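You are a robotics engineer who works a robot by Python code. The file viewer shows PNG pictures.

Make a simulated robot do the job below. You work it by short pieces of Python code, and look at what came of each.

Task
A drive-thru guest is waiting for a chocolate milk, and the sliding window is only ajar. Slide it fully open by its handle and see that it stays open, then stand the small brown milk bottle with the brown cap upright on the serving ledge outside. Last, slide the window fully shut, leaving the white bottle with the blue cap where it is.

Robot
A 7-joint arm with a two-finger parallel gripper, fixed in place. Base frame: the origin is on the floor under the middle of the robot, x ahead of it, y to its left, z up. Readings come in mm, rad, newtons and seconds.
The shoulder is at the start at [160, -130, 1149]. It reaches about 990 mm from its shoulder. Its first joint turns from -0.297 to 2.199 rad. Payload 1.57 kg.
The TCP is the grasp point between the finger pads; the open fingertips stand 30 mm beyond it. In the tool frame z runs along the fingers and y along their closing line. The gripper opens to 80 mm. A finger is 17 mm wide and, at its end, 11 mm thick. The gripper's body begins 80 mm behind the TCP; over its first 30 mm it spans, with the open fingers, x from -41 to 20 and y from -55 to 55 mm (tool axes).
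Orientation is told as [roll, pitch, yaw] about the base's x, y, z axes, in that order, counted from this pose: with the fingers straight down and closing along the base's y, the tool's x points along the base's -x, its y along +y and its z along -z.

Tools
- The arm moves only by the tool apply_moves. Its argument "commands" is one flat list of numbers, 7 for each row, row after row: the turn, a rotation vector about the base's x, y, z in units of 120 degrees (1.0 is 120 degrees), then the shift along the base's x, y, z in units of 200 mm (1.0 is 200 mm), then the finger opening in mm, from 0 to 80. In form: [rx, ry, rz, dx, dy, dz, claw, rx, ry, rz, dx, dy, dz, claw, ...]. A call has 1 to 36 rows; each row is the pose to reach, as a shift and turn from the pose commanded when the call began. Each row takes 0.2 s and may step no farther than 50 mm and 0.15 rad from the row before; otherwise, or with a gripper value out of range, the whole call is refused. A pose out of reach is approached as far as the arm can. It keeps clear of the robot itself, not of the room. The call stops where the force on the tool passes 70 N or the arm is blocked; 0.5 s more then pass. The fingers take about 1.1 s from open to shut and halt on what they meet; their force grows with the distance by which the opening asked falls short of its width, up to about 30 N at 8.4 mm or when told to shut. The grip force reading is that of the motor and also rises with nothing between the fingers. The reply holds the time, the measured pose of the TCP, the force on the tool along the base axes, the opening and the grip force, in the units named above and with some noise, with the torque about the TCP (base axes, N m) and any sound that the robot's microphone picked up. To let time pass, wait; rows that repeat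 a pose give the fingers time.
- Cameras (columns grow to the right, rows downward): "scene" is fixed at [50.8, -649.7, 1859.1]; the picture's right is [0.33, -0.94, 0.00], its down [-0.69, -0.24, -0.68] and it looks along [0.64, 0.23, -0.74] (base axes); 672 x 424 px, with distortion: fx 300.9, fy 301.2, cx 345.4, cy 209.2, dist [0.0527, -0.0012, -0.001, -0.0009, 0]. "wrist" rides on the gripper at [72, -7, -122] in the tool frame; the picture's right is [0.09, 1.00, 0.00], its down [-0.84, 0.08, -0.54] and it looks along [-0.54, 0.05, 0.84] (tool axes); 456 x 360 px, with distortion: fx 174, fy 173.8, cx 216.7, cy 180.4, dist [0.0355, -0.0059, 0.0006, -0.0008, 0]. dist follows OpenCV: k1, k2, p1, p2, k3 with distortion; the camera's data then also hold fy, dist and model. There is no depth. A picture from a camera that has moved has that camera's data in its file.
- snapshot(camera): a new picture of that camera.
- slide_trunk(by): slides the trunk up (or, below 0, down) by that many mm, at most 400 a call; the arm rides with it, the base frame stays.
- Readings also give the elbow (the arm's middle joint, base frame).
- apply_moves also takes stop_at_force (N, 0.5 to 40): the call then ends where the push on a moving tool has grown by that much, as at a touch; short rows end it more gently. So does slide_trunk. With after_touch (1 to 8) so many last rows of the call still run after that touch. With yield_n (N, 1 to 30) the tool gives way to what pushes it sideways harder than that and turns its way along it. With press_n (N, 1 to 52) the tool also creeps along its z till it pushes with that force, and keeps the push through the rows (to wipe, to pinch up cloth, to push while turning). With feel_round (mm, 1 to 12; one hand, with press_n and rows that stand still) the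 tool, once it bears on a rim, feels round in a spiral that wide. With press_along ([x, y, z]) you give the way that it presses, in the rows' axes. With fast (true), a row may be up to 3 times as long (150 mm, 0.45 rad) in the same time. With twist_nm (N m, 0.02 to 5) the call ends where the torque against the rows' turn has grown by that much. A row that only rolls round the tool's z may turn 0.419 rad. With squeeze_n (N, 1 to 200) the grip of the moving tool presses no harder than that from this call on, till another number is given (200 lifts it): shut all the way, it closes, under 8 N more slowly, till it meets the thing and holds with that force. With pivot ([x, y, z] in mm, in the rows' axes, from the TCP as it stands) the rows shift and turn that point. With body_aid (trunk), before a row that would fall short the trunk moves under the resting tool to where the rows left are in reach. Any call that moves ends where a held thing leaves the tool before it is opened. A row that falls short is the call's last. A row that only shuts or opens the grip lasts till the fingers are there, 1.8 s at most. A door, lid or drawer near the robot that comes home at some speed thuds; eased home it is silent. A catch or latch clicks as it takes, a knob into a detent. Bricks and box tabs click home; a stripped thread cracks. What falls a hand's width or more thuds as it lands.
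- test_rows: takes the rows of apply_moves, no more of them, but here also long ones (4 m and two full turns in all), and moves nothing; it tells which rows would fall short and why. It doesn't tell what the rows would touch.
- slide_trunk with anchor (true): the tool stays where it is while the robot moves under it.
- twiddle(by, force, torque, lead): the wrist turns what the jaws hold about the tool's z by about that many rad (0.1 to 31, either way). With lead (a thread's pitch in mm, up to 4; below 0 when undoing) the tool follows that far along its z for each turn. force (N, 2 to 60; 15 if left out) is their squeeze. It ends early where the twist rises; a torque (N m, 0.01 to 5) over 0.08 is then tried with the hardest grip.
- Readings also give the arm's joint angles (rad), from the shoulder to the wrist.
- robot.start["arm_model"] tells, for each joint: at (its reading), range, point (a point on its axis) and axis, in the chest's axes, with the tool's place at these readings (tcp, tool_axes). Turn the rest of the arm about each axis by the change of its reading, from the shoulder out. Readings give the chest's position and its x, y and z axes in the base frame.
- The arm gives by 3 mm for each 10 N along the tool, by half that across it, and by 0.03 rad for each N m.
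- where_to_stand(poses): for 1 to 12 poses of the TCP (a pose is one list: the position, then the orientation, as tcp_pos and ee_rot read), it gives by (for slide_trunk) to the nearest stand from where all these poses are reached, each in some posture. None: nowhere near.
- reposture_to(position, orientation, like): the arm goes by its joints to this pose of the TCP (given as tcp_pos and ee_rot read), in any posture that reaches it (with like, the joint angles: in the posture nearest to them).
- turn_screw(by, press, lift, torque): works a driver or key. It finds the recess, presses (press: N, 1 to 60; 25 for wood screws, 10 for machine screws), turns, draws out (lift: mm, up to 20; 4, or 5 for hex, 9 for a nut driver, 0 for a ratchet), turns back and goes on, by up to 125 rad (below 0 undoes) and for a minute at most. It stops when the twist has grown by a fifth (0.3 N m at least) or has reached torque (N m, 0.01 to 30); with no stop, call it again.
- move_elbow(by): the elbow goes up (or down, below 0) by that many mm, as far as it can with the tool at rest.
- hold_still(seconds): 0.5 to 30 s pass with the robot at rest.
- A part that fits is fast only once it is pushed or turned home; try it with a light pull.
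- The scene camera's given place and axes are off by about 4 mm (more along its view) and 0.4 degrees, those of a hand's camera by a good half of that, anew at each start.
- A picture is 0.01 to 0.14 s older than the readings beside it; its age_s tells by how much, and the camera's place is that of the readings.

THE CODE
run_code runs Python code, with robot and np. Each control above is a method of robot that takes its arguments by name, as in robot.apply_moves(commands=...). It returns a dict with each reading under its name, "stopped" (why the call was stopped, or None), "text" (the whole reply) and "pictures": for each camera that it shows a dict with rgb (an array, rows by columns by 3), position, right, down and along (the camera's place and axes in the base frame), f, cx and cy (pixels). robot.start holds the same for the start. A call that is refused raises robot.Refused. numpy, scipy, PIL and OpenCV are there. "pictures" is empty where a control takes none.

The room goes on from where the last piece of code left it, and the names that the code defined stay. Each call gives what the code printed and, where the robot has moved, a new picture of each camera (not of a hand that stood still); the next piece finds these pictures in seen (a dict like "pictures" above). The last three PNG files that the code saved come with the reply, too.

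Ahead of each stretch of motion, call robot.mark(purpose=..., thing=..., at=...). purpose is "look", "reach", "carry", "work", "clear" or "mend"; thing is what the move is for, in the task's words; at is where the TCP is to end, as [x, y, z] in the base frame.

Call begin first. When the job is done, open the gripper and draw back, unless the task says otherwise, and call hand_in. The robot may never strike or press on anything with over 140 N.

Request:
begin()

```text
The code runs in /workdir/runs/start0.
time: 0.0
tcp_pos: [432.6, -21.5, 1397.8]
ee_rot: [-0.001, 0.002, 0.001]
contact_force: [1.4, 0.3, -0.4]
moment: [0.0, -0.01, 0.03]
grip_width: 80.1
gripper_force: 0.0
joint angles: [0.164, -0.269, 0.389, 1.714, 0.101, 1.677, 0.223]
elbow: [91.3, -104.4, 1548.7]
trunk travel left (down, up): [-724.0, 66.0]
chest position: [161.2, 0.4, 1148.5]
chest axes: [[1.0, -0.0002, -0.0003], [0.0002, 1.0, -0.0003], [0.0003, 0.0003, 1.0]]
at 0 s; pictures: scene, wrist
```

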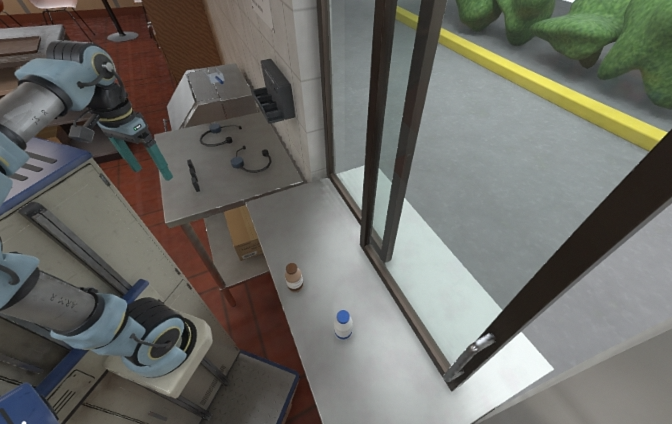

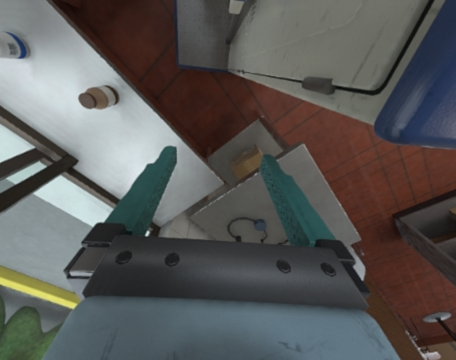

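```python
import cv2, json
from PIL import Image
S=robot.start
print(S.keys())
print(S['text'])
print(S['arm_model'])
for k,p in S['pictures'].items():
    print(k,{a:b for a,b in p.items() if a!='rgb'})
def up(p,name,box=None,s=3):
    im=Image.fromarray(p['rgb'].astype(np.uint8))
    if box: im=im.crop(box)
    im=im.resize((int(im.width*s),int(im.height*s)),Image.BICUBIC); im.save(name)
up(S['pictures']['scene'],'a.png',s=2.5)
up(S['pictures']['wrist'],'b.png',s=3)
```

```text
dict_keys(['stopped', 'text', 'time', 'tcp_pos', 'ee_rot', 'contact_force', 'moment', 'grip_width', 'gripper_force', 'joint angles', 'elbow', 'trunk travel left (down, up)', 'chest position', 'chest axes', 'pictures', 'arm_model'])
time: 0.0
tcp_pos: [432.6, -21.5, 1397.8]
ee_rot: [-0.001, 0.002, 0.001]
contact_force: [1.4, 0.3, -0.4]
moment: [0.0, -0.01, 0.03]
grip_width: 80.1
gripper_force: 0.0
joint angles: [0.164, -0.269, 0.389, 1.714, 0.101, 1.677, 0.223]
elbow: [91.3, -104.4, 1548.7]
trunk travel left (down, up): [-724.0, 66.0]
chest position: [161.2, 0.4, 1148.5]
chest axes: [[1.0, -0.0002, -0.0003], [0.0002, 1.0, -0.0003], [0.0003, 0.0003, 1.0]]
{'at': [0.16389, -0.26808, 0.38903, 1.71322, 0.1014, 1.67674, 0.22375], 'range': [[-0.2618, 2.16421], [-0.31416, 2.70526], [-2.56563, 2.56563], [0.03491, 2.56563], [-2.86234, 2.86234], [-2.00713, 2.00713], [-3.00197, 3.00197]], 'point': [[-0.3, -130.3, -99.6], [-0.3, -130.3, 0.4], [-31.9, -125.1, 116.9], [-68.9, -104.1, 398.4], [37.0, -76.0, 449.1], [272.6, -22.5, 474.9], [272.6, -22.5, 404.9]], 'axis': [[0.0003, 0.0003, -1.0], [0.1631, 0.9866, 0.0003], [-0.2616, 0.0429, 0.9642], [-0.2099, 0.9726, -0.1003], [0.9697, 0.2202, 0.1061], [-0.2215, 0.9752, 0.0003], [0.0002, 0.0004, -1.0]], 'slides': [False, False, False, False, False, False, False], 'tcp':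 [272.6, -22.4, 249.9], 'tool_axes': [[-1.0, 0.0005, -0.0002], [0.0005, 1.0, 0.0004], [0.0002, 0.0004, -1.0]]}
scene {'position': array([  50.8, -649.7, 1859.1]), 'right': array([ 0.3326, -0.9431,  0.    ]), 'down': array([-0.694 , -0.2447, -0.6771]), 'along': array([ 0.6385,  0.2252, -0.7359]), 'f': 300.9, 'cx': 345.4, 'cy': 209.2, 'fy': 301.2, 'dist': array([ 0.0527, -0.0012, -0.001 , -0.0009,  0.    ]), 'model': 'radial', 'age_s': 0.026}
wrist {'position': array([ 361.5,  -28.6, 1519.3]), 'right': array([-9.200e-02,  9.957e-01, -1.000e-04]), 'down': array([0.8367, 0.0774, 0.5422]), 'along': array([ 0.5399,  0.0498, -0.8402]), 'f': 174.0, 'cx': 216.7, 'cy': 180.4, 'fy': 173.8, 'dist': array([ 0.0355, -0.0059,  0.0006, -0.0008,  0.    ]), 'model': 'radial', 'age_s': 0.045}
at 0 s; pictures: a.png, b.png
```

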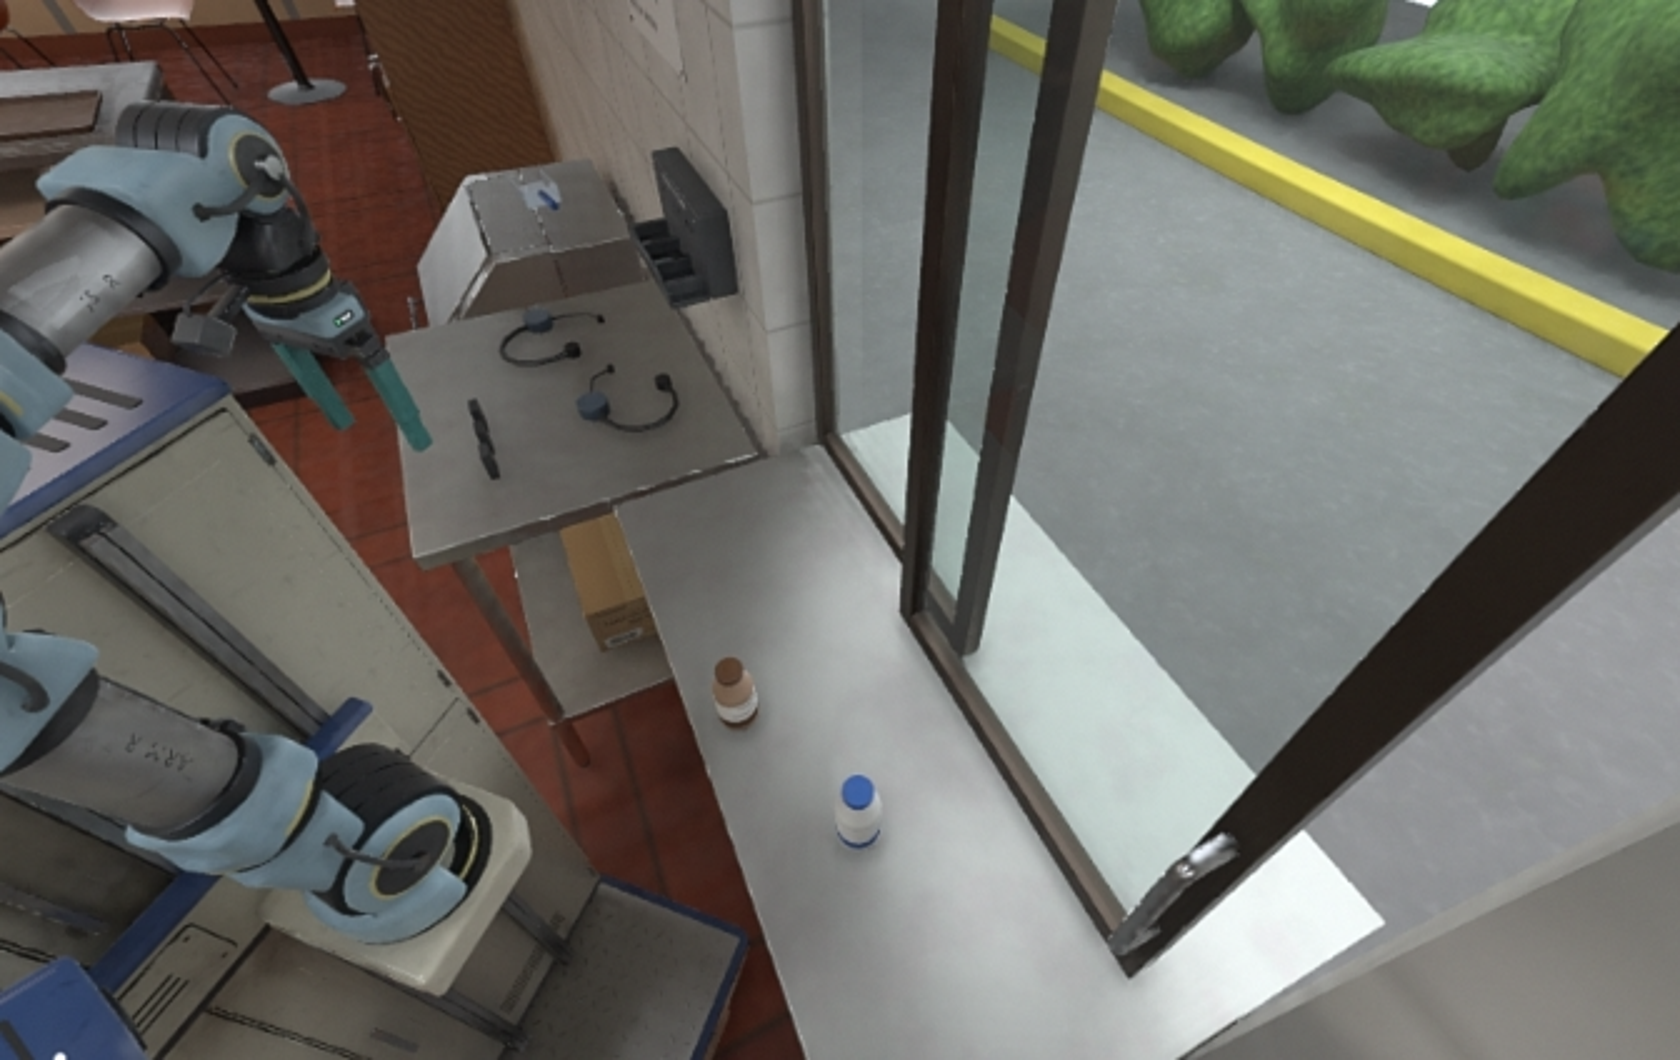

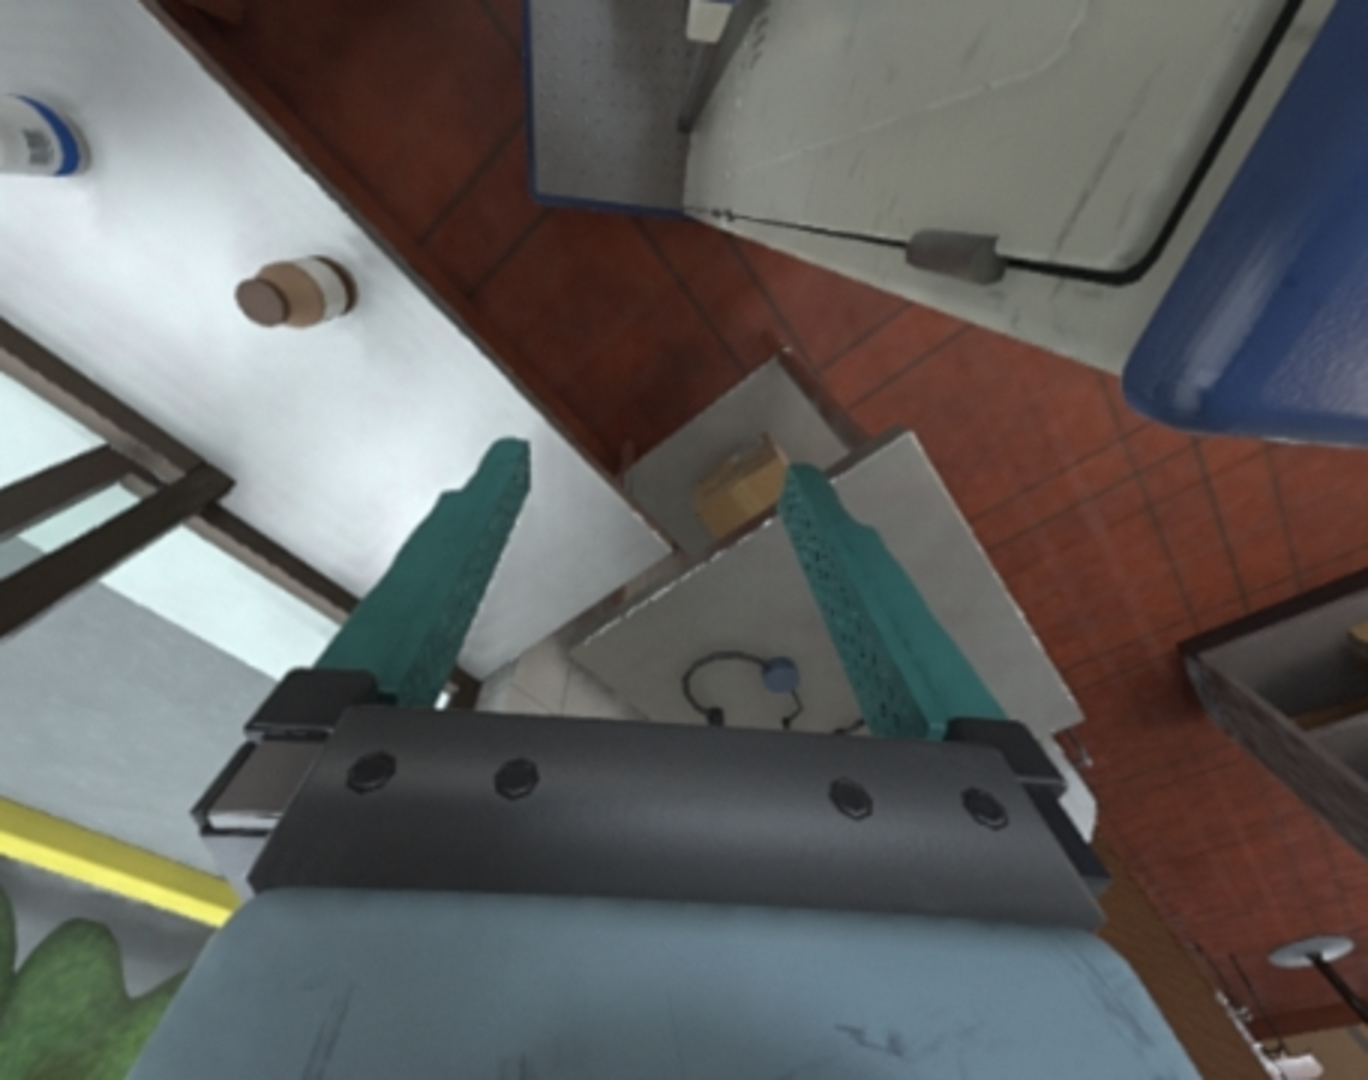

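```python
def avg(cam,n=6):
    ps=[]
    for i in range(n):
        r=robot.snapshot(camera=cam); ps.append(r['pictures'][cam])
    p=dict(ps[-1]); p['rgb']=np.mean([q['rgb'].astype(float) for q in ps],0).round().astype(np.uint8)
    p['position']=np.mean([q['position'] for q in ps],0)
    return p
sc0=avg('scene'); w0=avg('wrist')
def grid(p,name,box,s=8,step=10,gain=1.0,gamma=1.0,pts=None):
    a=p['rgb'][box[1]:box[3],box[0]:box[2]].astype(np.float32)/255
    a=np.clip((a*gain)**gamma,0,1)
    a=cv2.resize((a*255).astype(np.uint8),None,fx=s,fy=s,interpolation=cv2.INTER_CUBIC)
    a=np.ascontiguousarray(a)
    for x in range((box[0]+step-1)//step*step,box[2],step):
        X=int((x-box[0]+.5)*s); cv2.line(a,(X,0),(X,8),(255,255,0),1); cv2.putText(a,str(x),(X-12,20),0,.4,(255,0,0),1)
        for y in range((box[1]+step-1)//step*step,box[3],step):
            cv2.circle(a,(X,int((y-box[1]+.5)*s)),1,(255,0,255),-1)
    for y in range((box[1]+step-1)//step*step,box[3],step):
        Y=int((y-box[1]+.5)*s); cv2.line(a,(0,Y),(8,Y),(255,255,0),1); cv2.putText(a,str(y),(10,Y+4),0,.4,(255,0,0),1)
    if pts is not None:
        for q in pts:
            cv2.drawMarker(a,(int((q[0]-box[0]+.5)*s),int((q[1]-box[1]+.5)*s)),(0,255,0),0,8,1)
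    Image.fromarray(a).save(name)
grid(sc0,'a.png',(420,300,560,424),s=8,gamma=.7)
grid(sc0,'b.png',(270,220,410,350),s=8,gamma=.8)
grid(w0,'c.png',(0,20,160,220),s=6,gamma=.8)
```

```text
at 0 s; pictures: a.png, b.png, c.png
```

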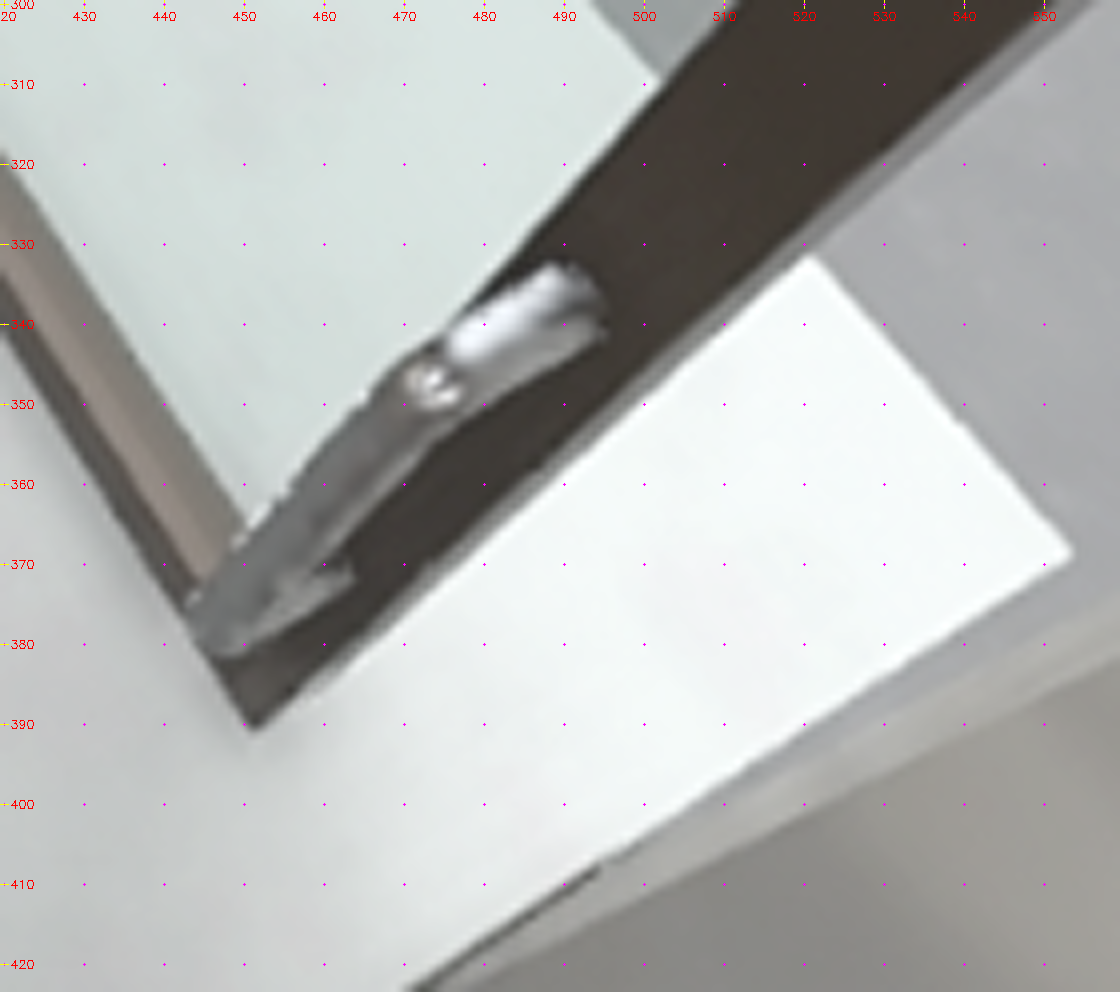

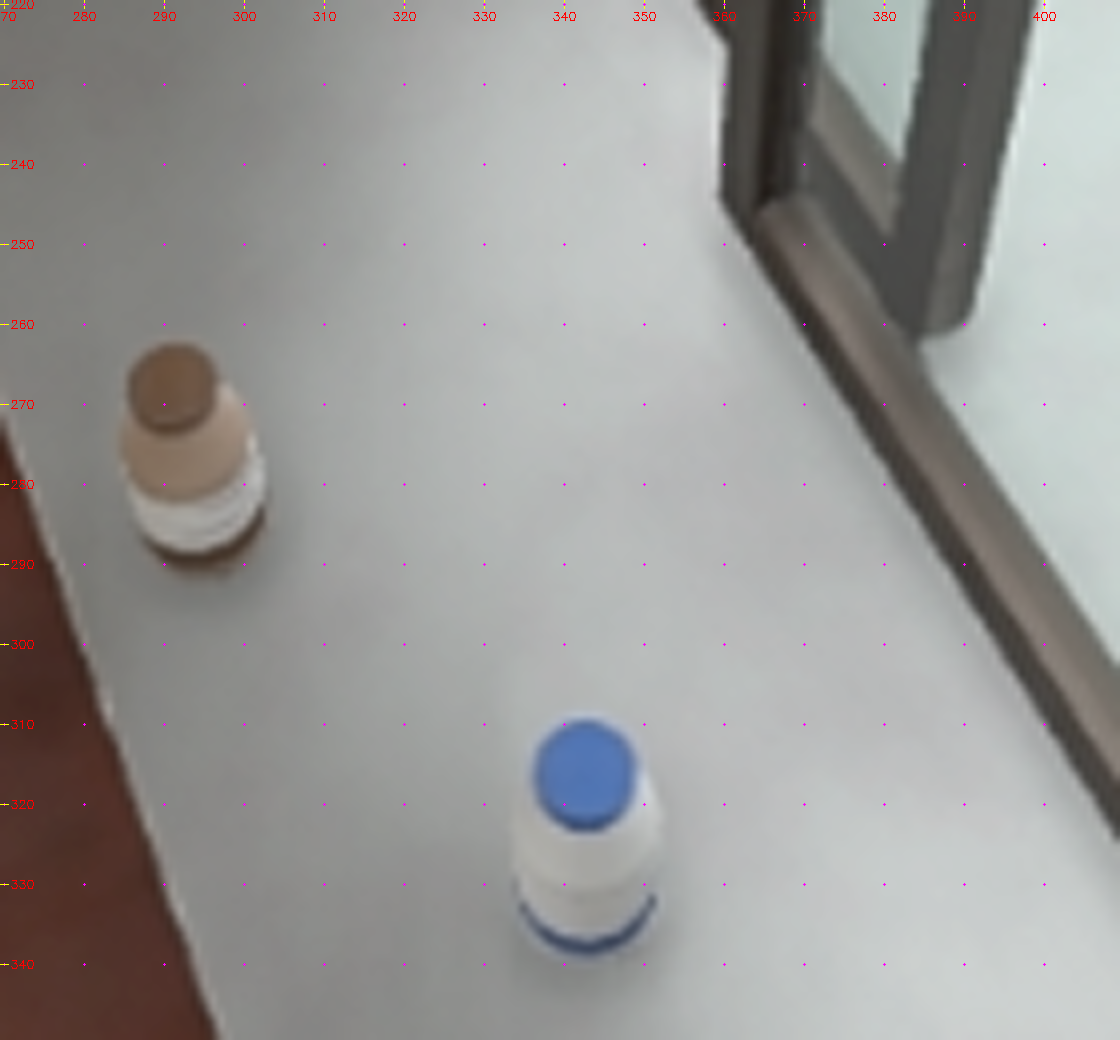

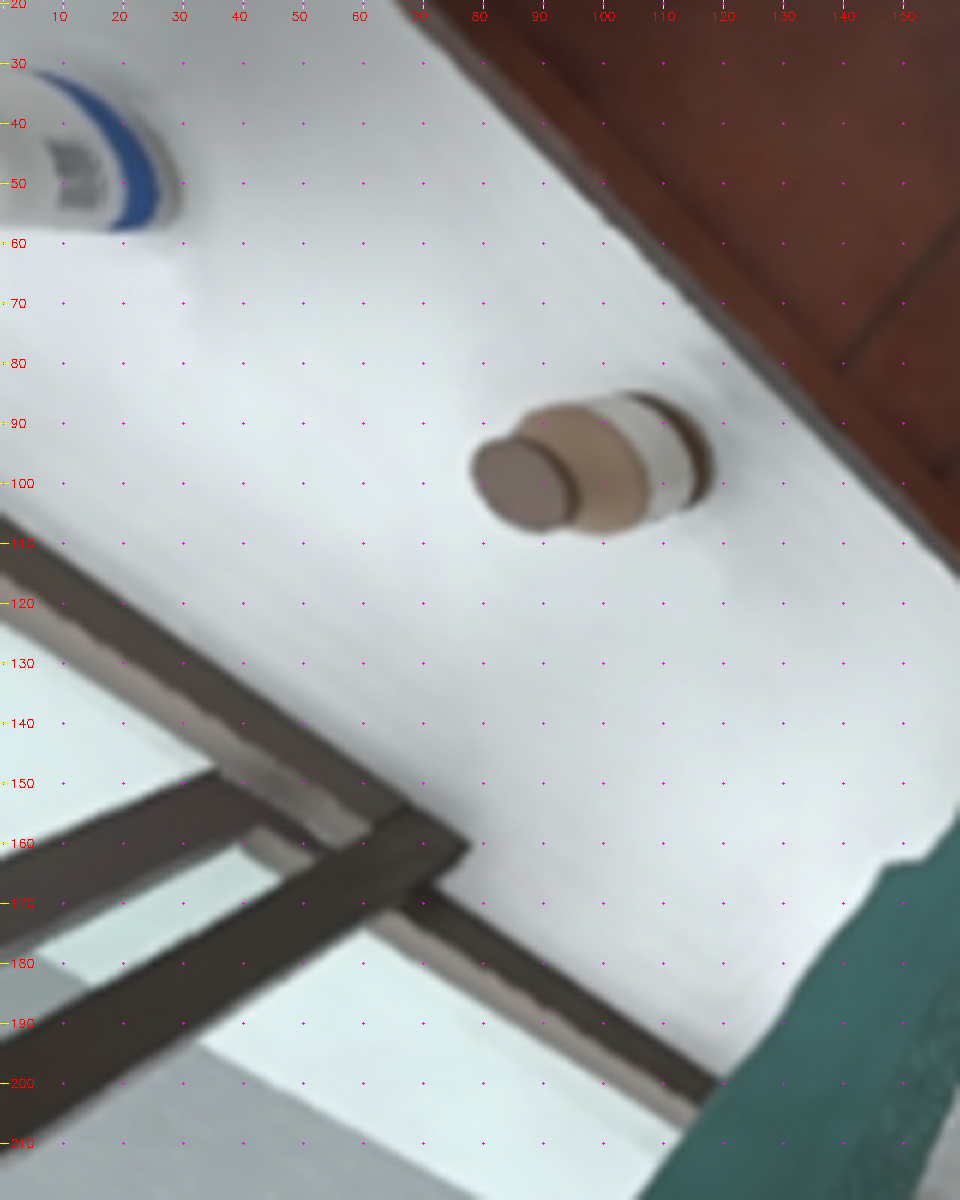

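```python
np.set_printoptions(precision=3,suppress=True)
def Kd(p): return np.array([[p['f'],0,p['cx']],[0,p.get('fy',p['f']),p['cy']],[0,0,1.]]),np.array(p['dist'],float)
def Rc(p): return np.array([p['right'],p['down'],p['along']],float).T
def ray(p,uv):
    K,d=Kd(p)
    q=cv2.undistortPointsIter(np.array([[uv]],float),K,d,None,None,(3,50,1e-9))[0,0]
    v=Rc(p)@np.array([q[0],q[1],1.]); return np.array(p['position'],float),v/np.linalg.norm(v)
def proj(p,X):
    K,d=Kd(p); X=np.atleast_2d(np.array(X,float))
    c=(X-p['position'])@np.linalg.inv(Rc(p)).T
    return cv2.projectPoints(c,np.zeros(3),np.zeros(3),K,d)[0][:,0]
def onz(p,uv,z):
    o,v=ray(p,uv); return o+v*(z-o[2])/v[2]
def tri(*obs):
    A=np.zeros((3,3));b=np.zeros(3);rs=[ray(p,uv) for p,uv in obs]
    for o,v in rs:
        M=np.eye(3)-np.outer(v,v);A+=M;b+=M@o
    X=np.linalg.solve(A,b)
    return X,[round(float(np.linalg.norm(np.cross(X-o,v))),1) for o,v in rs]
print('cap',tri((sc0,(291,267.6)),(w0,(86,100.2))))
print('sash far foot',tri((sc0,(359.5,244.3)),(w0,(77.7,160.3))))
print('counter corner',tri((sc0,(246,203.5)),(w0,(224,183))))
print('table corner',tri((sc0,(165.5,223)),(w0,(303.5,143.5))))
grid(sc0,'a.png',(230,150,400,270),s=7,gamma=.8)
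grid(w0,'b.png',(130,130,320,250),s=6,gamma=.8)
```

```text
cap (array([ 458.784, -330.032, 1062.451]), [0.5, 0.5])
sash far foot (array([ 679.6  , -482.307,  964.825]), [0.3, 0.3])
counter corner (array([741.764,  36.048, 939.953]), [1.4, 1.4])
table corner (array([569.825, 316.274, 893.78 ]), [0.2, 0.2])
at 0 s; pictures: a.png, b.png
```

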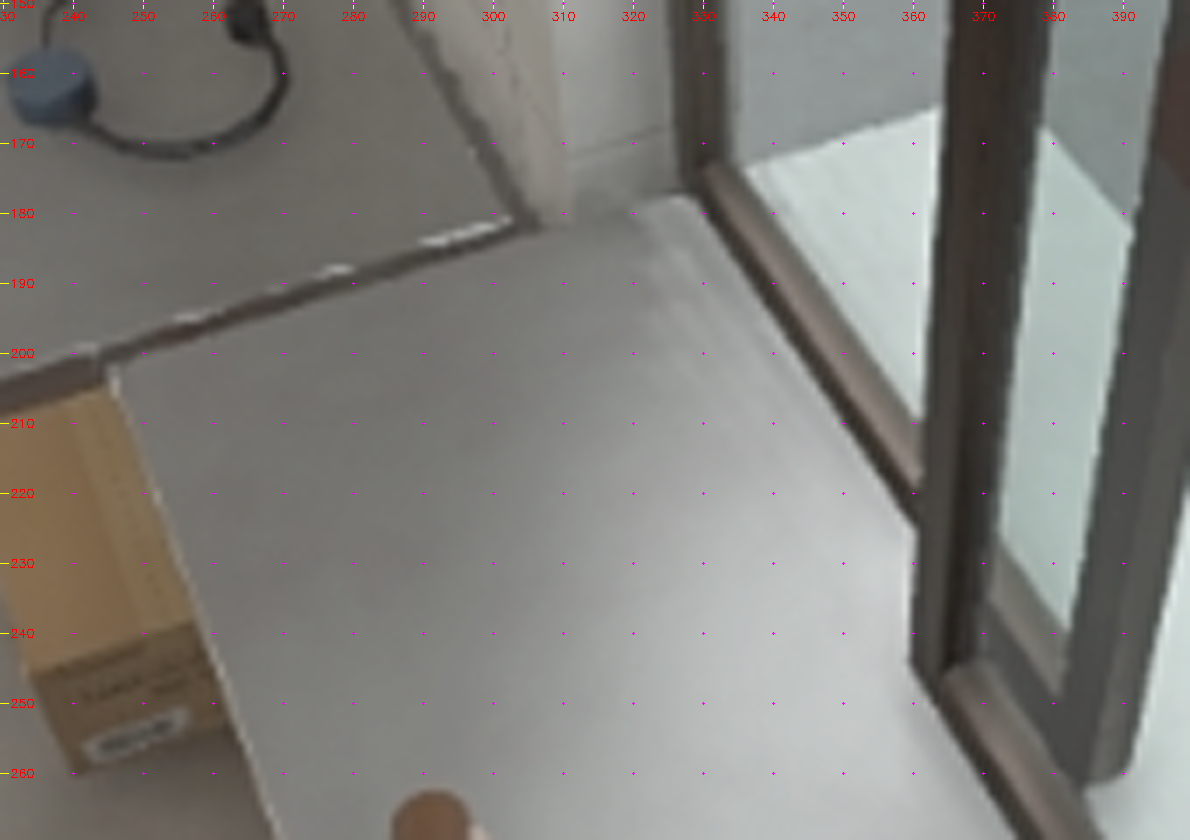

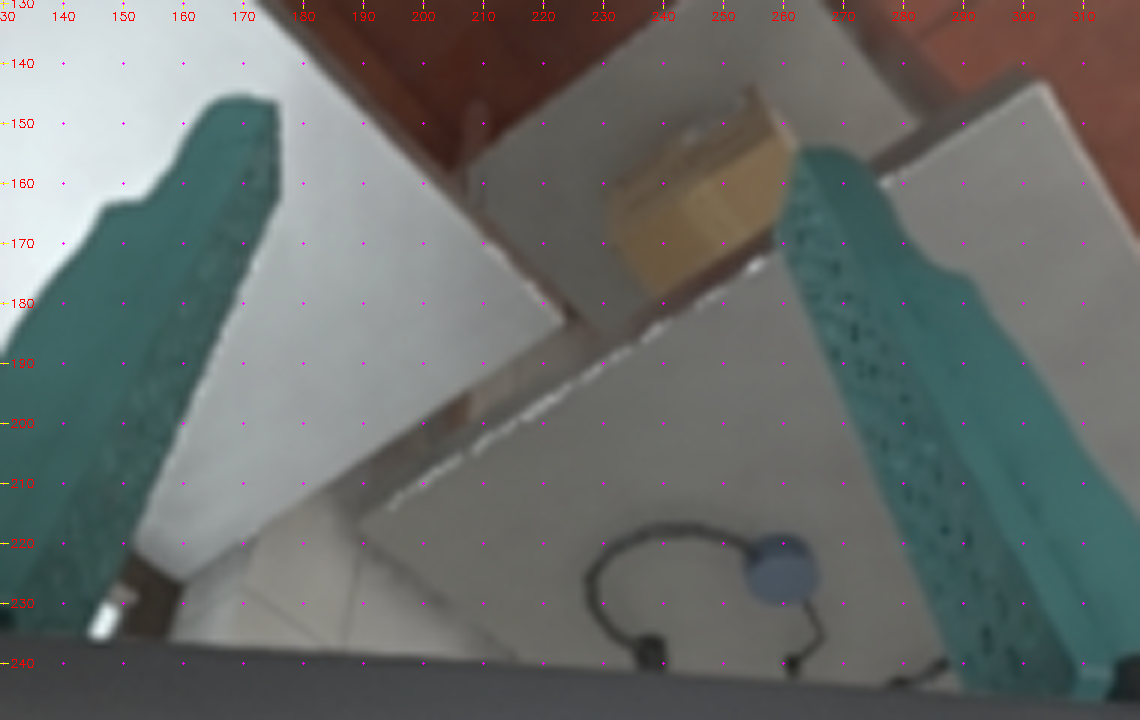

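```python
print('counter corner',tri((sc0,(245.3,201.7)),(w0,(223.6,182.7))))
print('frame corner',tri((sc0,(327,177.3)),(w0,(160,227))))
from scipy.ndimage import map_coordinates, gaussian_filter
def edge(p,a,b,hw=3,n=30,sign=0):
    g=p['rgb'].astype(float).mean(2)
    a=np.array(a,float);b=np.array(b,float);d=(b-a)/np.linalg.norm(b-a);nn=np.array([-d[1],d[0]])
    out=[]
    ts=np.arange(-hw,hw+.01,.1)
    for t in np.linspace(0,1,n):
        c=a+(b-a)*t
        pr=np.zeros(len(ts))
        for o in (-1,0,1):
            P=c+o*d+ts[:,None]*nn
            pr+=map_coordinates(g,[P[:,1],P[:,0]],order=3,mode='nearest')
        gr=np.gradient(gaussian_filter(pr,4))
        gr=np.abs(gr) if sign==0 else gr*sign
        out.append(c+ts[np.argmax(gr)]*nn)
    return np.array(out)
def linez(p,pts,z):
    X=np.array([onz(p,q,z) for q in pts]);m=X.mean(0);u,s,vt=np.linalg.svd(X-m);d=vt[0]*np.sign(vt[0][0])
    return m,np.degrees(np.arctan2(d[1],d[0])),s[1]/np.sqrt(len(X))
E={}
E['cedge']=(sc0,edge(sc0,(250,215),(320,417)))
E['sashbot']=(sc0,edge(sc0,(365,253),(440,372),hw=2.5))
E['fixbot']=(sc0,edge(sc0,(331,182),(358,222),hw=2))
E['ledgeout']=(sc0,edge(sc0,(408,202),(500,308)))
E['ledgeout2']=(sc0,edge(sc0,(523,333),(551,366)))
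E['ledgeend']=(sc0,edge(sc0,(500,404),(550,371),hw=2))
E['cedge_w']=(w0,edge(w0,(70,25),(165,121),hw=2.5))
E['sashbot_w']=(w0,edge(w0,(2,106),(74,158),hw=2.5))
E['fixbot_w']=(w0,edge(w0,(75,169),(117,199),hw=2.5))
for k,(p,pts) in E.items(): print(k,linez(p,pts,950))
```

```text
counter corner (array([734.705,  32.477, 954.652]), [1.9, 1.9])
frame corner (array([ 992.598, -230.213,  959.906]), [3.9, 3.9])
cedge (array([ 379.33 , -323.102,  950.   ]), np.float64(45.22721985495444), np.float64(0.2932890065701418))
sashbot (array([ 494.135, -674.328,  950.   ]), np.float64(45.038685350213164), np.float64(0.16531688029931982))
fixbot (array([ 879.633, -352.555,  950.   ]), np.float64(45.150549284307495), np.float64(0.246307978103141))
ledgeout (array([ 768.97 , -802.993,  950.   ]), np.float64(45.01143475490116), np.float64(0.31685340545420404))
ledgeout2 (array([  513.137, -1058.951,   950.   ]), np.float64(44.860951663246105), np.float64(0.27517699751710983))
ledgeend (array([  401.374, -1022.954,   950.   ]), np.float64(-44.84207555317326), np.float64(0.10630817300409034))
cedge_w (array([ 408.809, -293.677,  950.   ]), np.float64(45.10071985721314), np.float64(0.403472064553881))
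sashbot_w (array([ 596.97 , -580.123,  950.   ]), np.float64(44.883072563741436), np.float64(0.26782074599580774))
fixbot_w (array([ 785.977, -456.642,  950.   ]), np.float64(44.756021330342584), np.float64(0.21208702139618865))
at 0 s; pictures: none, as the robot has not moved
```

```python
TH=np.radians(45.0)
U=np.array([np.cos(TH),np.sin(TH),0]);N=np.array([np.sin(TH),-np.cos(TH),0]);Z=np.array([0,0,1.])
def W(X): X=np.array(X,float); return np.array([X@U,X@N,X@Z]).T
def B(u,n,z): return u*U+n*N+z*Z
def onn(p,uv,n):
    o,v=ray(p,uv); return o+v*(n-o@N)/(v@N)
def onu(p,uv,u):
    o,v=ray(p,uv); return o+v*(u-o@U)/(v@U)
print('scene cam',W(sc0['position']),'shoulder',W([160,-130,1149]),'tcp',W(S['tcp_pos']))
for z in (945,950,955,960,965):
    print(z,{k:round(float(W(linez(p,pts,z)[0])[1]),1) for k,(p,pts) in E.items()})
for nm,uv,z in [('sash near foot',(451.3,390.7),955),('sash far foot',(359.5,244.3),955),('fixed mullion foot',(385,261.5),950),('mull2',(391,259),950),('ledge near corner',(553.5,368.5),950),('frame corner',(327,177.3),950),('jamb',(495,407.5),950),('jamb',(471,423),950),('brown cap',(291,267.6),1062),('blue cap',(342.5,316),1062),('brown foot front',(294,291),950),('blue foot front',(343,340.5),950)]:
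    print(nm,W(onz(sc0,uv,z)))
# top view
def ortho(p,name,z,u0,u1,n0,n1,s=1.0,gamma=.8):
    uu,nn=np.meshgrid(np.arange(u1,u0,-1/s),np.arange(n1,n0,-1/s))
    X=uu.reshape(-1,1)*U+nn.reshape(-1,1)*N+z*Z
    q=proj(p,X).reshape(*uu.shape,2).astype(np.float32)
    a=cv2.remap(p['rgb'],q[...,0],q[...,1],cv2.INTER_CUBIC)
    a=((a/255.)**gamma*255).astype(np.uint8)
    for u in range(-1000,1000,100):
        if u0<u<u1: X=int((u1-u)*s); cv2.line(a,(X,0),(X,a.shape[0]),(255,255,0),1); cv2.putText(a,str(u),(X+2,12),0,.4,(255,0,0),1)
    for n in range(0,2000,100):
        if n0<n<n1: Y=int((n1-n)*s); cv2.line(a,(0,Y),(a.shape[1],Y),(255,255,0),1); cv2.putText(a,str(n),(2,Y-2),0,.4,(255,0,0),1)
    Image.fromarray(a).save(name)
ortho(sc0,'a.png',950,-600,650,400,1250)
grid(sc0,'b.png',(435,322,505,395),s=14,gamma=.6,step=5)
```

```text
scene cam [-423.486  495.328 1859.1  ] shoulder [  21.213  205.061 1149.   ] tcp [ 290.692  321.097 1397.8  ]
945 {'cedge': 496.7, 'sashbot': 828.0, 'fixbot': 873.4, 'ledgeout': 1114.9, 'ledgeout2': 1115.0, 'ledgeend': 1010.0, 'cedge_w': 498.7, 'sashbot_w': 837.2, 'fixbot_w': 884.0}
950 {'cedge': 496.7, 'sashbot': 826.2, 'fixbot': 871.3, 'ledgeout': 1111.5, 'ledgeout2': 1111.6, 'ledgeend': 1007.2, 'cedge_w': 496.7, 'sashbot_w': 832.3, 'fixbot_w': 878.7}
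955 {'cedge': 496.7, 'sashbot': 824.4, 'fixbot': 869.2, 'ledgeout': 1108.2, 'ledgeout2': 1108.2, 'ledgeend': 1004.3, 'cedge_w': 494.8, 'sashbot_w': 827.4, 'fixbot_w': 873.4}
960 {'cedge': 496.7, 'sashbot': 822.6, 'fixbot': 867.2, 'ledgeout': 1104.8, 'ledgeout2': 1104.9, 'ledgeend': 1001.5, 'cedge_w': 492.9, 'sashbot_w': 822.6, 'fixbot_w': 868.1}
965 {'cedge': 496.7, 'sashbot': 820.8, 'fixbot': 865.1, 'ledgeout': 1101.4, 'ledgeout2': 1101.5, 'ledgeend': 998.7, 'cedge_w': 490.9, 'sashbot_w': 817.7, 'fixbot_w': 862.8}
sash near foot [-367.339  826.412  955.   ]
sash far foot [145.957 825.442 955.   ]
fixed mullion foot [ 44.168 874.297 950.   ]
mull2 [ 43.973 898.877 950.   ]
ledge near corner [-438.513 1111.062  950.   ]
frame corner [544.494 865.886 950.   ]
jamb [-440.489  903.454  950.   ]
jamb [-439.845  827.242  950.   ]
brown cap [  91.679  558.237 1062.   ]
blue cap [-112.108  635.721 1062.   ]
brown foot front [ 75.763 547.911 950.   ]
blue foot front [-134.321  626.088  950.   ]
at 0 s; pictures: a.png, b.png
```

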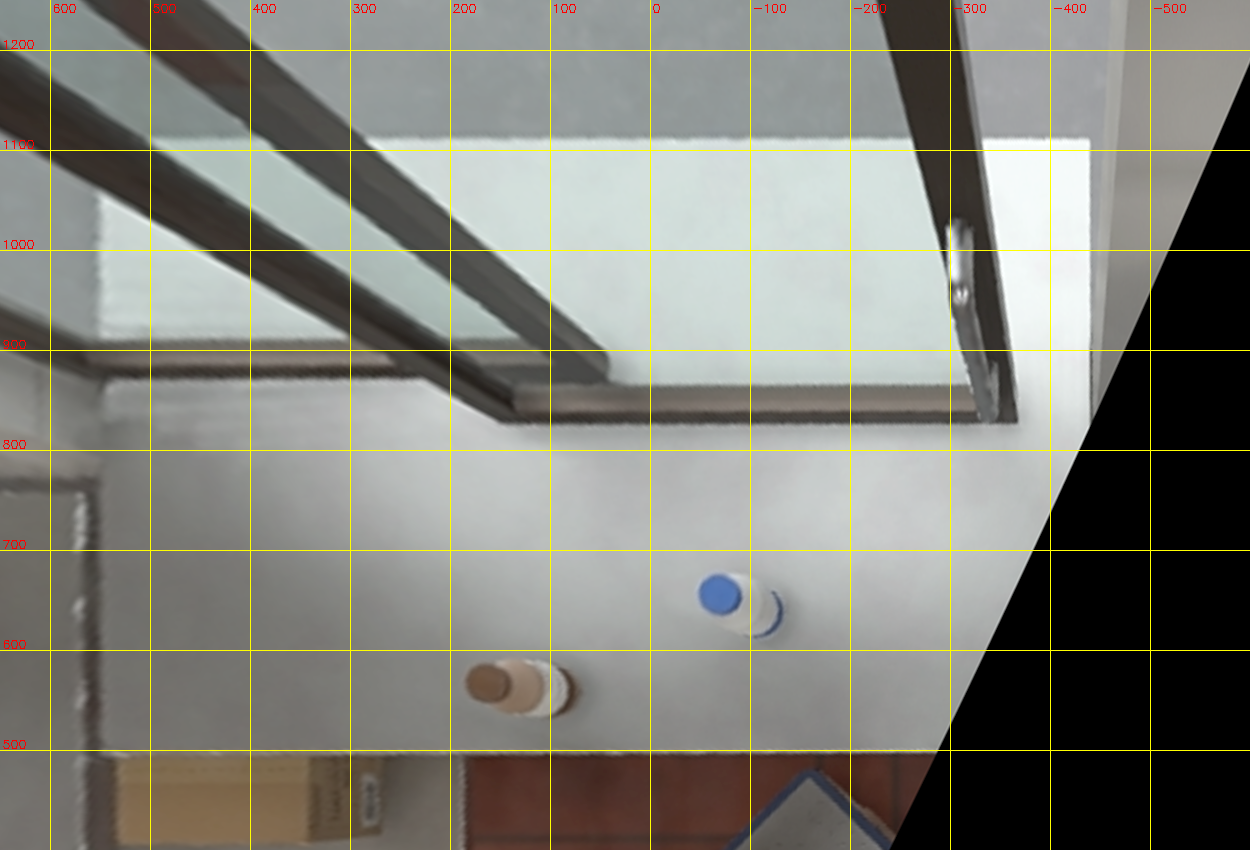

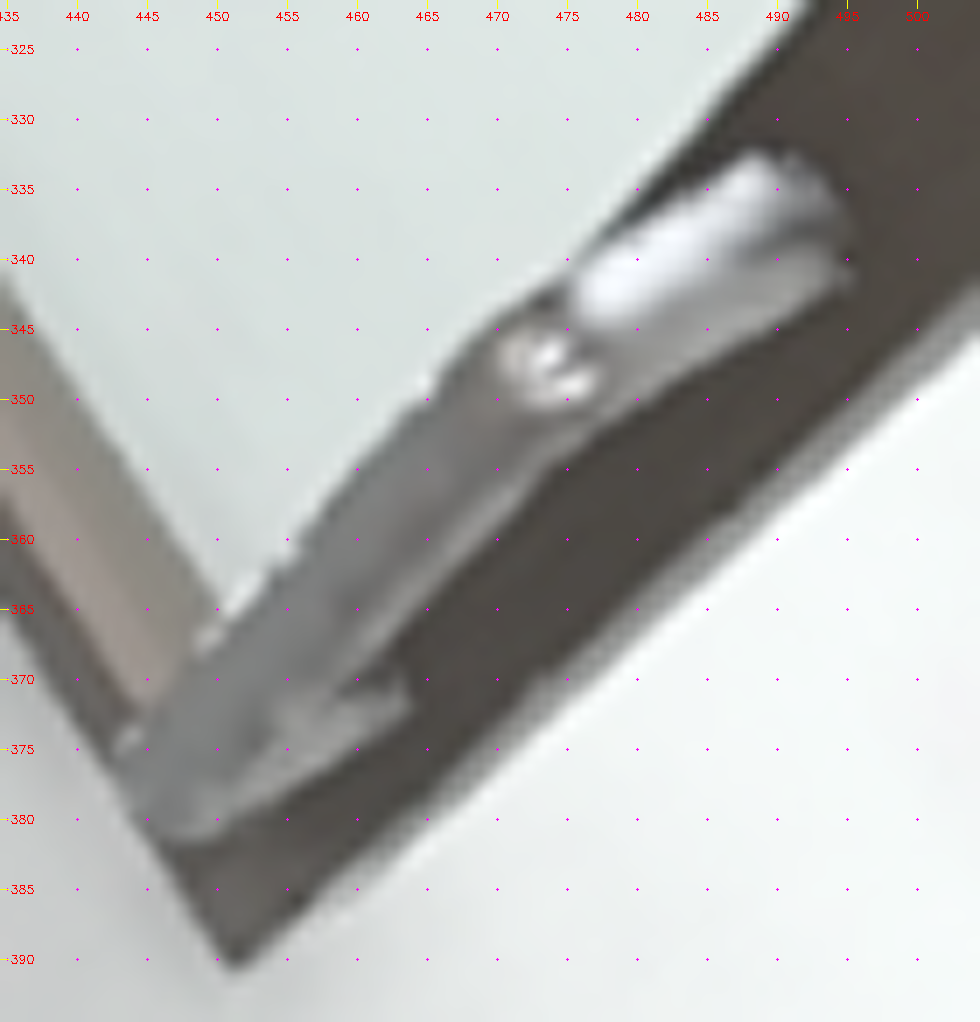

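```python
for nm,uv in [('top post foot',(492.5,337)),('top foot L',(489,332.3)),('top foot R',(495.5,341.5)),('low post foot R',(464,372.5)),('stile L',(484,330)),('stile R',(495,348.7)),('stile R2',(470,372)),('stile L2',(511,300)),('stile R3',(550,300))]:
    print(nm,W(onn(sc0,uv,824)))
uh=W(onn(sc0,(492.3,337),824))[0]
for nm,uv in [('top elbow',(472.5,348.5)),('low elbow',(448,377)),('mid',(460,362.5))]:
    print(nm,W(onu(sc0,uv,uh)))
from scipy.spatial.transform import Rotation as Rot, Slerp
R0=np.array([[-1,0,0],[0,1,0],[0,0,-1.]]).T
def rpy2R(r): return Rot.from_euler('xyz',r).as_matrix()@R0
def R2rpy(R): return Rot.from_matrix(R@R0.T).as_euler('xyz')
def tool(az,dip,camup=True):
    # az: heading of the fingers, degrees from N towards U; dip: degrees below level
    a=np.radians(az);d=np.radians(dip)
    h=np.cos(a)*N+np.sin(a)*U
    z=np.cos(d)*h-np.sin(d)*Z
    x=np.sin(d)*h+np.cos(d)*Z
    if not camup: x=-x
    return np.array([x,np.cross(z,x),z]).T
AM=S['arm_model']
def fk(q,chest):
    T=np.eye(4);pts=[]
    for i in range(7):
        ax=np.array(AM['axis'][i]);ax=ax/np.linalg.norm(ax);p=np.array(AM['point'][i])
        pts.append((T@np.r_[p,1])[:3]+chest)
        R=Rot.from_rotvec(ax*(q[i]-AM['at'][i])).as_matrix()
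        M=np.eye(4);M[:3,:3]=R;M[:3,3]=p-R@p;T=T@M
    return (T@np.r_[AM['tcp'],1])[:3]+chest,T[:3,:3]@np.array(AM['tool_axes']).T,np.array(pts)
print(fk(S['joint angles'],np.array(S['chest position'])))
for cu in (True,False):
  for dip in (0,20,40):
    R=tool(0,dip,cu)
    poses=[list(B(u,780,1200))+list(R2rpy(R)) for u in (-345,-150,60)]
    print(cu,dip,robot.where_to_stand(poses=poses)['text'])
```

```text
top post foot [-353.067  824.    1294.683]
top foot L [-344.291  824.    1295.407]
top foot R [-360.939  824.    1293.029]
low post foot R [-360.085  824.    1096.082]
stile L [-336.014  824.    1286.346]
stile R [-368.025  824.    1275.471]
stile R2 [-367.132  824.    1125.022]
stile L2 [-336.982  824.    1410.296]
stile R3 [-370.338  824.    1473.481]
top elbow [-352.85   779.735 1290.826]
low elbow [-352.85   782.757 1103.055]
mid [-352.85   778.927 1212.086]
(array([ 433.445,  -22.154, 1398.36 ]), array([[-1.,  0.,  0.],
       [ 0.,  1., -0.],
       [-0., -0., -1.]]), array([[ 160.9  , -129.9  , 1048.9  ],
       [ 160.9  , -129.9  , 1148.9  ],
       [ 129.195, -124.679, 1265.37 ],
       [  91.942, -103.634, 1546.834],
       [ 197.84 ,  -75.541, 1597.541],
       [ 433.448,  -22.085, 1623.36 ],
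       [ 433.447,  -22.137, 1553.36 ]]))
solution.py:74: UserWarning: Gimbal lock detected. Setting third angle to zero since it is not possible to uniquely determine all angles.
True 0 by: 0.0
True 20 by: 0.0
True 40 by: 0.0
False 0 by: 0.0
False 20 by: 0.0
False 40 by: 0.0
at 0 s; pictures: scene, wrist
```

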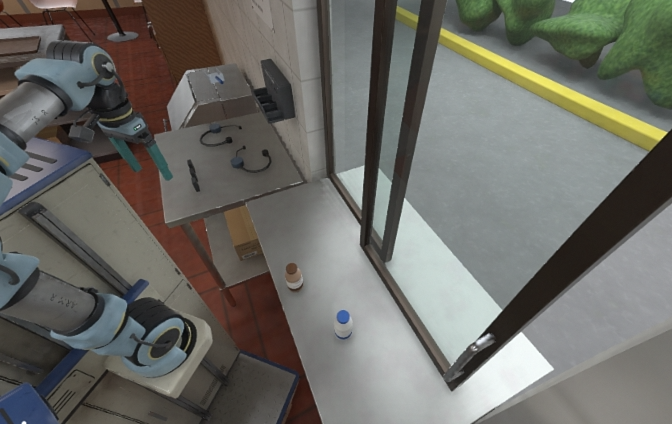

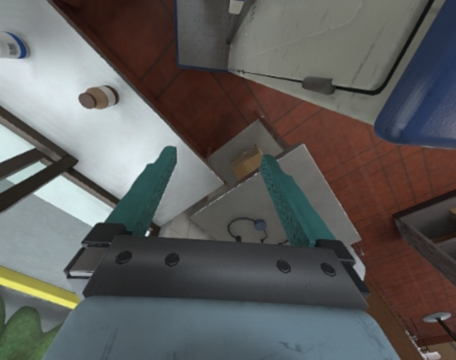

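```python
import warnings; warnings.filterwarnings('ignore')
RNG=np.array(AM['range'])
def jac(q,ch):
    p,R,_=fk(q,ch);J=np.zeros((6,7))
    for i in range(7):
        q2=np.array(q,float);q2[i]+=1e-4;p2,R2,_=fk(q2,ch)
        J[:3,i]=(p2-p)/1e-4/1000;J[3:,i]=Rot.from_matrix(R2@R.T).as_rotvec()/1e-4
    return p,R,J
def ik(q,P,R,ch,it=12):
    q=np.array(q,float)
    for k in range(it):
        p,r,J=jac(q,ch);e=np.r_[(P-p)/1000,Rot.from_matrix(R@r.T).as_rotvec()]
        if np.linalg.norm(e)<2e-4:break
        dq=J.T@np.linalg.solve(J@J.T+1e-4*np.eye(6),e)
        q=np.clip(q+dq*min(1,.3/np.abs(dq).max()),RNG[:,0],RNG[:,1])
    return q,np.linalg.norm(e)
def sim(poses,q,ch,every=3):
    for i,(P,R,g) in enumerate(poses):
        q,e=ik(q,P,R,ch)
        if i%every==0 or i==len(poses)-1:
            pts=fk(q,ch)[2]
            print(i,W(P).round(),q.round(2),'e%.3f'%e,'elb',W(pts[3]).round(),'wr',W(pts[5]).round())
    return q
from scipy.interpolate import CubicSpline, PchipInterpolator
from scipy.spatial.transform import RotationSpline
def path(way,vmax=40,wmax=.12,ramp=3,n=None):
    # way: list of (P,R,grip); a smooth path through them, eased at both ends
    P=np.array([w[0] for w in way]);Rs=Rot.from_matrix([w[1] for w in way]);G=[w[2] for w in way]
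    d=[max(np.linalg.norm(P[i+1]-P[i])/vmax,(Rs[i+1]*Rs[i].inv()).magnitude()/wmax,1e-3) for i in range(len(way)-1)]
    t=np.r_[0,np.cumsum(d)]
    fp=PchipInterpolator(t,W(P));rv=(Rs*Rs[0].inv()).as_rotvec();fr=PchipInterpolator(t,rv)
    tt=np.linspace(0,t[-1],400);pp=fp(tt);rr=Rot.from_rotvec(fr(tt))
    s=np.r_[0,np.cumsum(np.maximum(np.linalg.norm(np.diff(pp,axis=0),axis=1)/vmax,(rr[1:]*rr[:-1].inv()).magnitude()/wmax)+1e-9)]
    m=1
    while True:
        v=np.array([min(1,(i+1)/(ramp+.5),(m-i)/(ramp+.5)) for i in range(m)])
        if v.sum()>=s[-1] and (n is None or m>=n):break
        m+=1
    ts=np.interp(np.cumsum(v)/v.sum()*s[-1],s,tt)
    return [(B(*fp(x)),(Rot.from_rotvec(fr(x))*Rs[0]).as_matrix(),float(np.interp(x,t,G))) for x in ts]
def rows(poses,P0,Rr0):
    out=[]
    for P,R,g in poses:
        out+=list(Rot.from_matrix(R@Rr0.T).as_rotvec()/np.radians(120))+list((P-P0)/200)+[float(np.clip(g,0,80))]
    return [float(x) for x in out]
cmdP=np.array(S['tcp_pos'],float);cmdR=rpy2R(S['ee_rot']);last=S
ch=np.array(S['chest position']);q0=np.array(S['joint angles'])
Rh=tool(0,15,False)
qg,e=ik([1.5,.5,0.2,2.2,.9,-1,-.6],B(-353,670,1245),Rh,ch,60);print(qg,e)
for t in np.linspace(0,1,9):
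    p,R,pts=fk(q0+(qg-q0)*t,ch);print(W(p).round(),W(R[:,2]),W(R[:,1]))
pl=path([(cmdP,cmdR,80),(B(0,520,1340),tool(10,55,False),80),(B(-353,670,1245),Rh,60)])
print(len(pl));q=sim(pl,q0,ch)
print(robot.test_rows(commands=rows(pl,cmdP,cmdR))['text'])
```

```text
[ 2.164  0.346  0.468  2.011 -1.411 -0.83   0.793] 0.00017551454370047062
[ 291.  322. 1398.] [-0.  0. -1.] [ 0.707 -0.707 -0.   ]
[ 276.  475. 1372.] [ 0.026  0.256 -0.966] [ 0.885 -0.455 -0.096]
[ 208.  613. 1356.] [-0.037  0.486 -0.873] [ 0.963 -0.215 -0.161]
[ 107.  718. 1346.] [-0.131  0.657 -0.742] [ 0.979 -0.031 -0.2  ]
[  -9.  783. 1336.] [-0.203  0.77  -0.605] [ 0.972  0.084 -0.219]
[-123.  807. 1321.] [-0.224  0.844 -0.487] [ 0.967  0.132 -0.217]
[-223.  793. 1298.] [-0.191  0.897 -0.399] [ 0.975  0.125 -0.185]
[-302.  745. 1271.] [-0.111  0.937 -0.331] [ 0.99   0.077 -0.114]
[-353.  670. 1245.] [ 0.     0.966 -0.259] [ 1. -0.  0.]
22
0 [ 282.  328. 1396.] [ 0.17 -0.29  0.37  1.74  0.1   1.66  0.22] e0.000 elb [ -13.  132. 1545.] wr [ 280.  325. 1621.]
3 [ 209.  386. 1384.] [ 0.18 -0.31  0.15  1.9   0.    1.5   0.2 ] e0.126 elb [ -24.  130. 1544.] wr [ 222.  391. 1575.]
6 [ 115.  452. 1365.] [ 0.29 -0.31 -0.05  2.08 -0.09  1.26  0.14] e0.264 elb [ -21.  130. 1544.] wr [ 135.  452. 1513.]
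9 [  17.  511. 1344.] [ 0.62 -0.31 -0.16  2.2   0.01  0.95 -0.19] e0.282 elb [   1.  120. 1544.] wr [   8.  472. 1471.]
12 [ -84.  563. 1320.] [ 0.85 -0.31 -0.33  2.24  0.4   0.67 -0.78] e0.129 elb [  15.  116. 1543.] wr [-107.  441. 1452.]
15 [-187.  610. 1293.] [ 0.57 -0.25 -0.87  2.22  0.99  0.54 -1.52] e0.000 elb [ -23.  139. 1545.] wr [-202.  423. 1417.]
18 [-292.  650. 1263.] [ 0.65  0.35 -1.26  2.11  1.76  1.21 -2.11] e0.000 elb [   5.  360. 1523.] wr [-298.  441. 1347.]
21 [-353.  670. 1245.] [ 0.92  0.55 -1.1   2.01  1.97  1.41 -2.17] e0.000 elb [ -43.  425. 1483.] wr [-353.  453. 1303.]
would fall short: row 3, 4, 5, 6, 7, 8, 9, 10, 11, 12, 13, 14, 15, 16, 17, 18, 19, 20, 21, 22 (row 3: joint 1, 2 at its end (1 is at the shoulder); short by 24.0 mm and 0.07 rad; another posture of the arm reaches the last pose; with body_aid the robot looks for a place from which the rows are in reach)
at 0 s; pictures: scene, wrist
```

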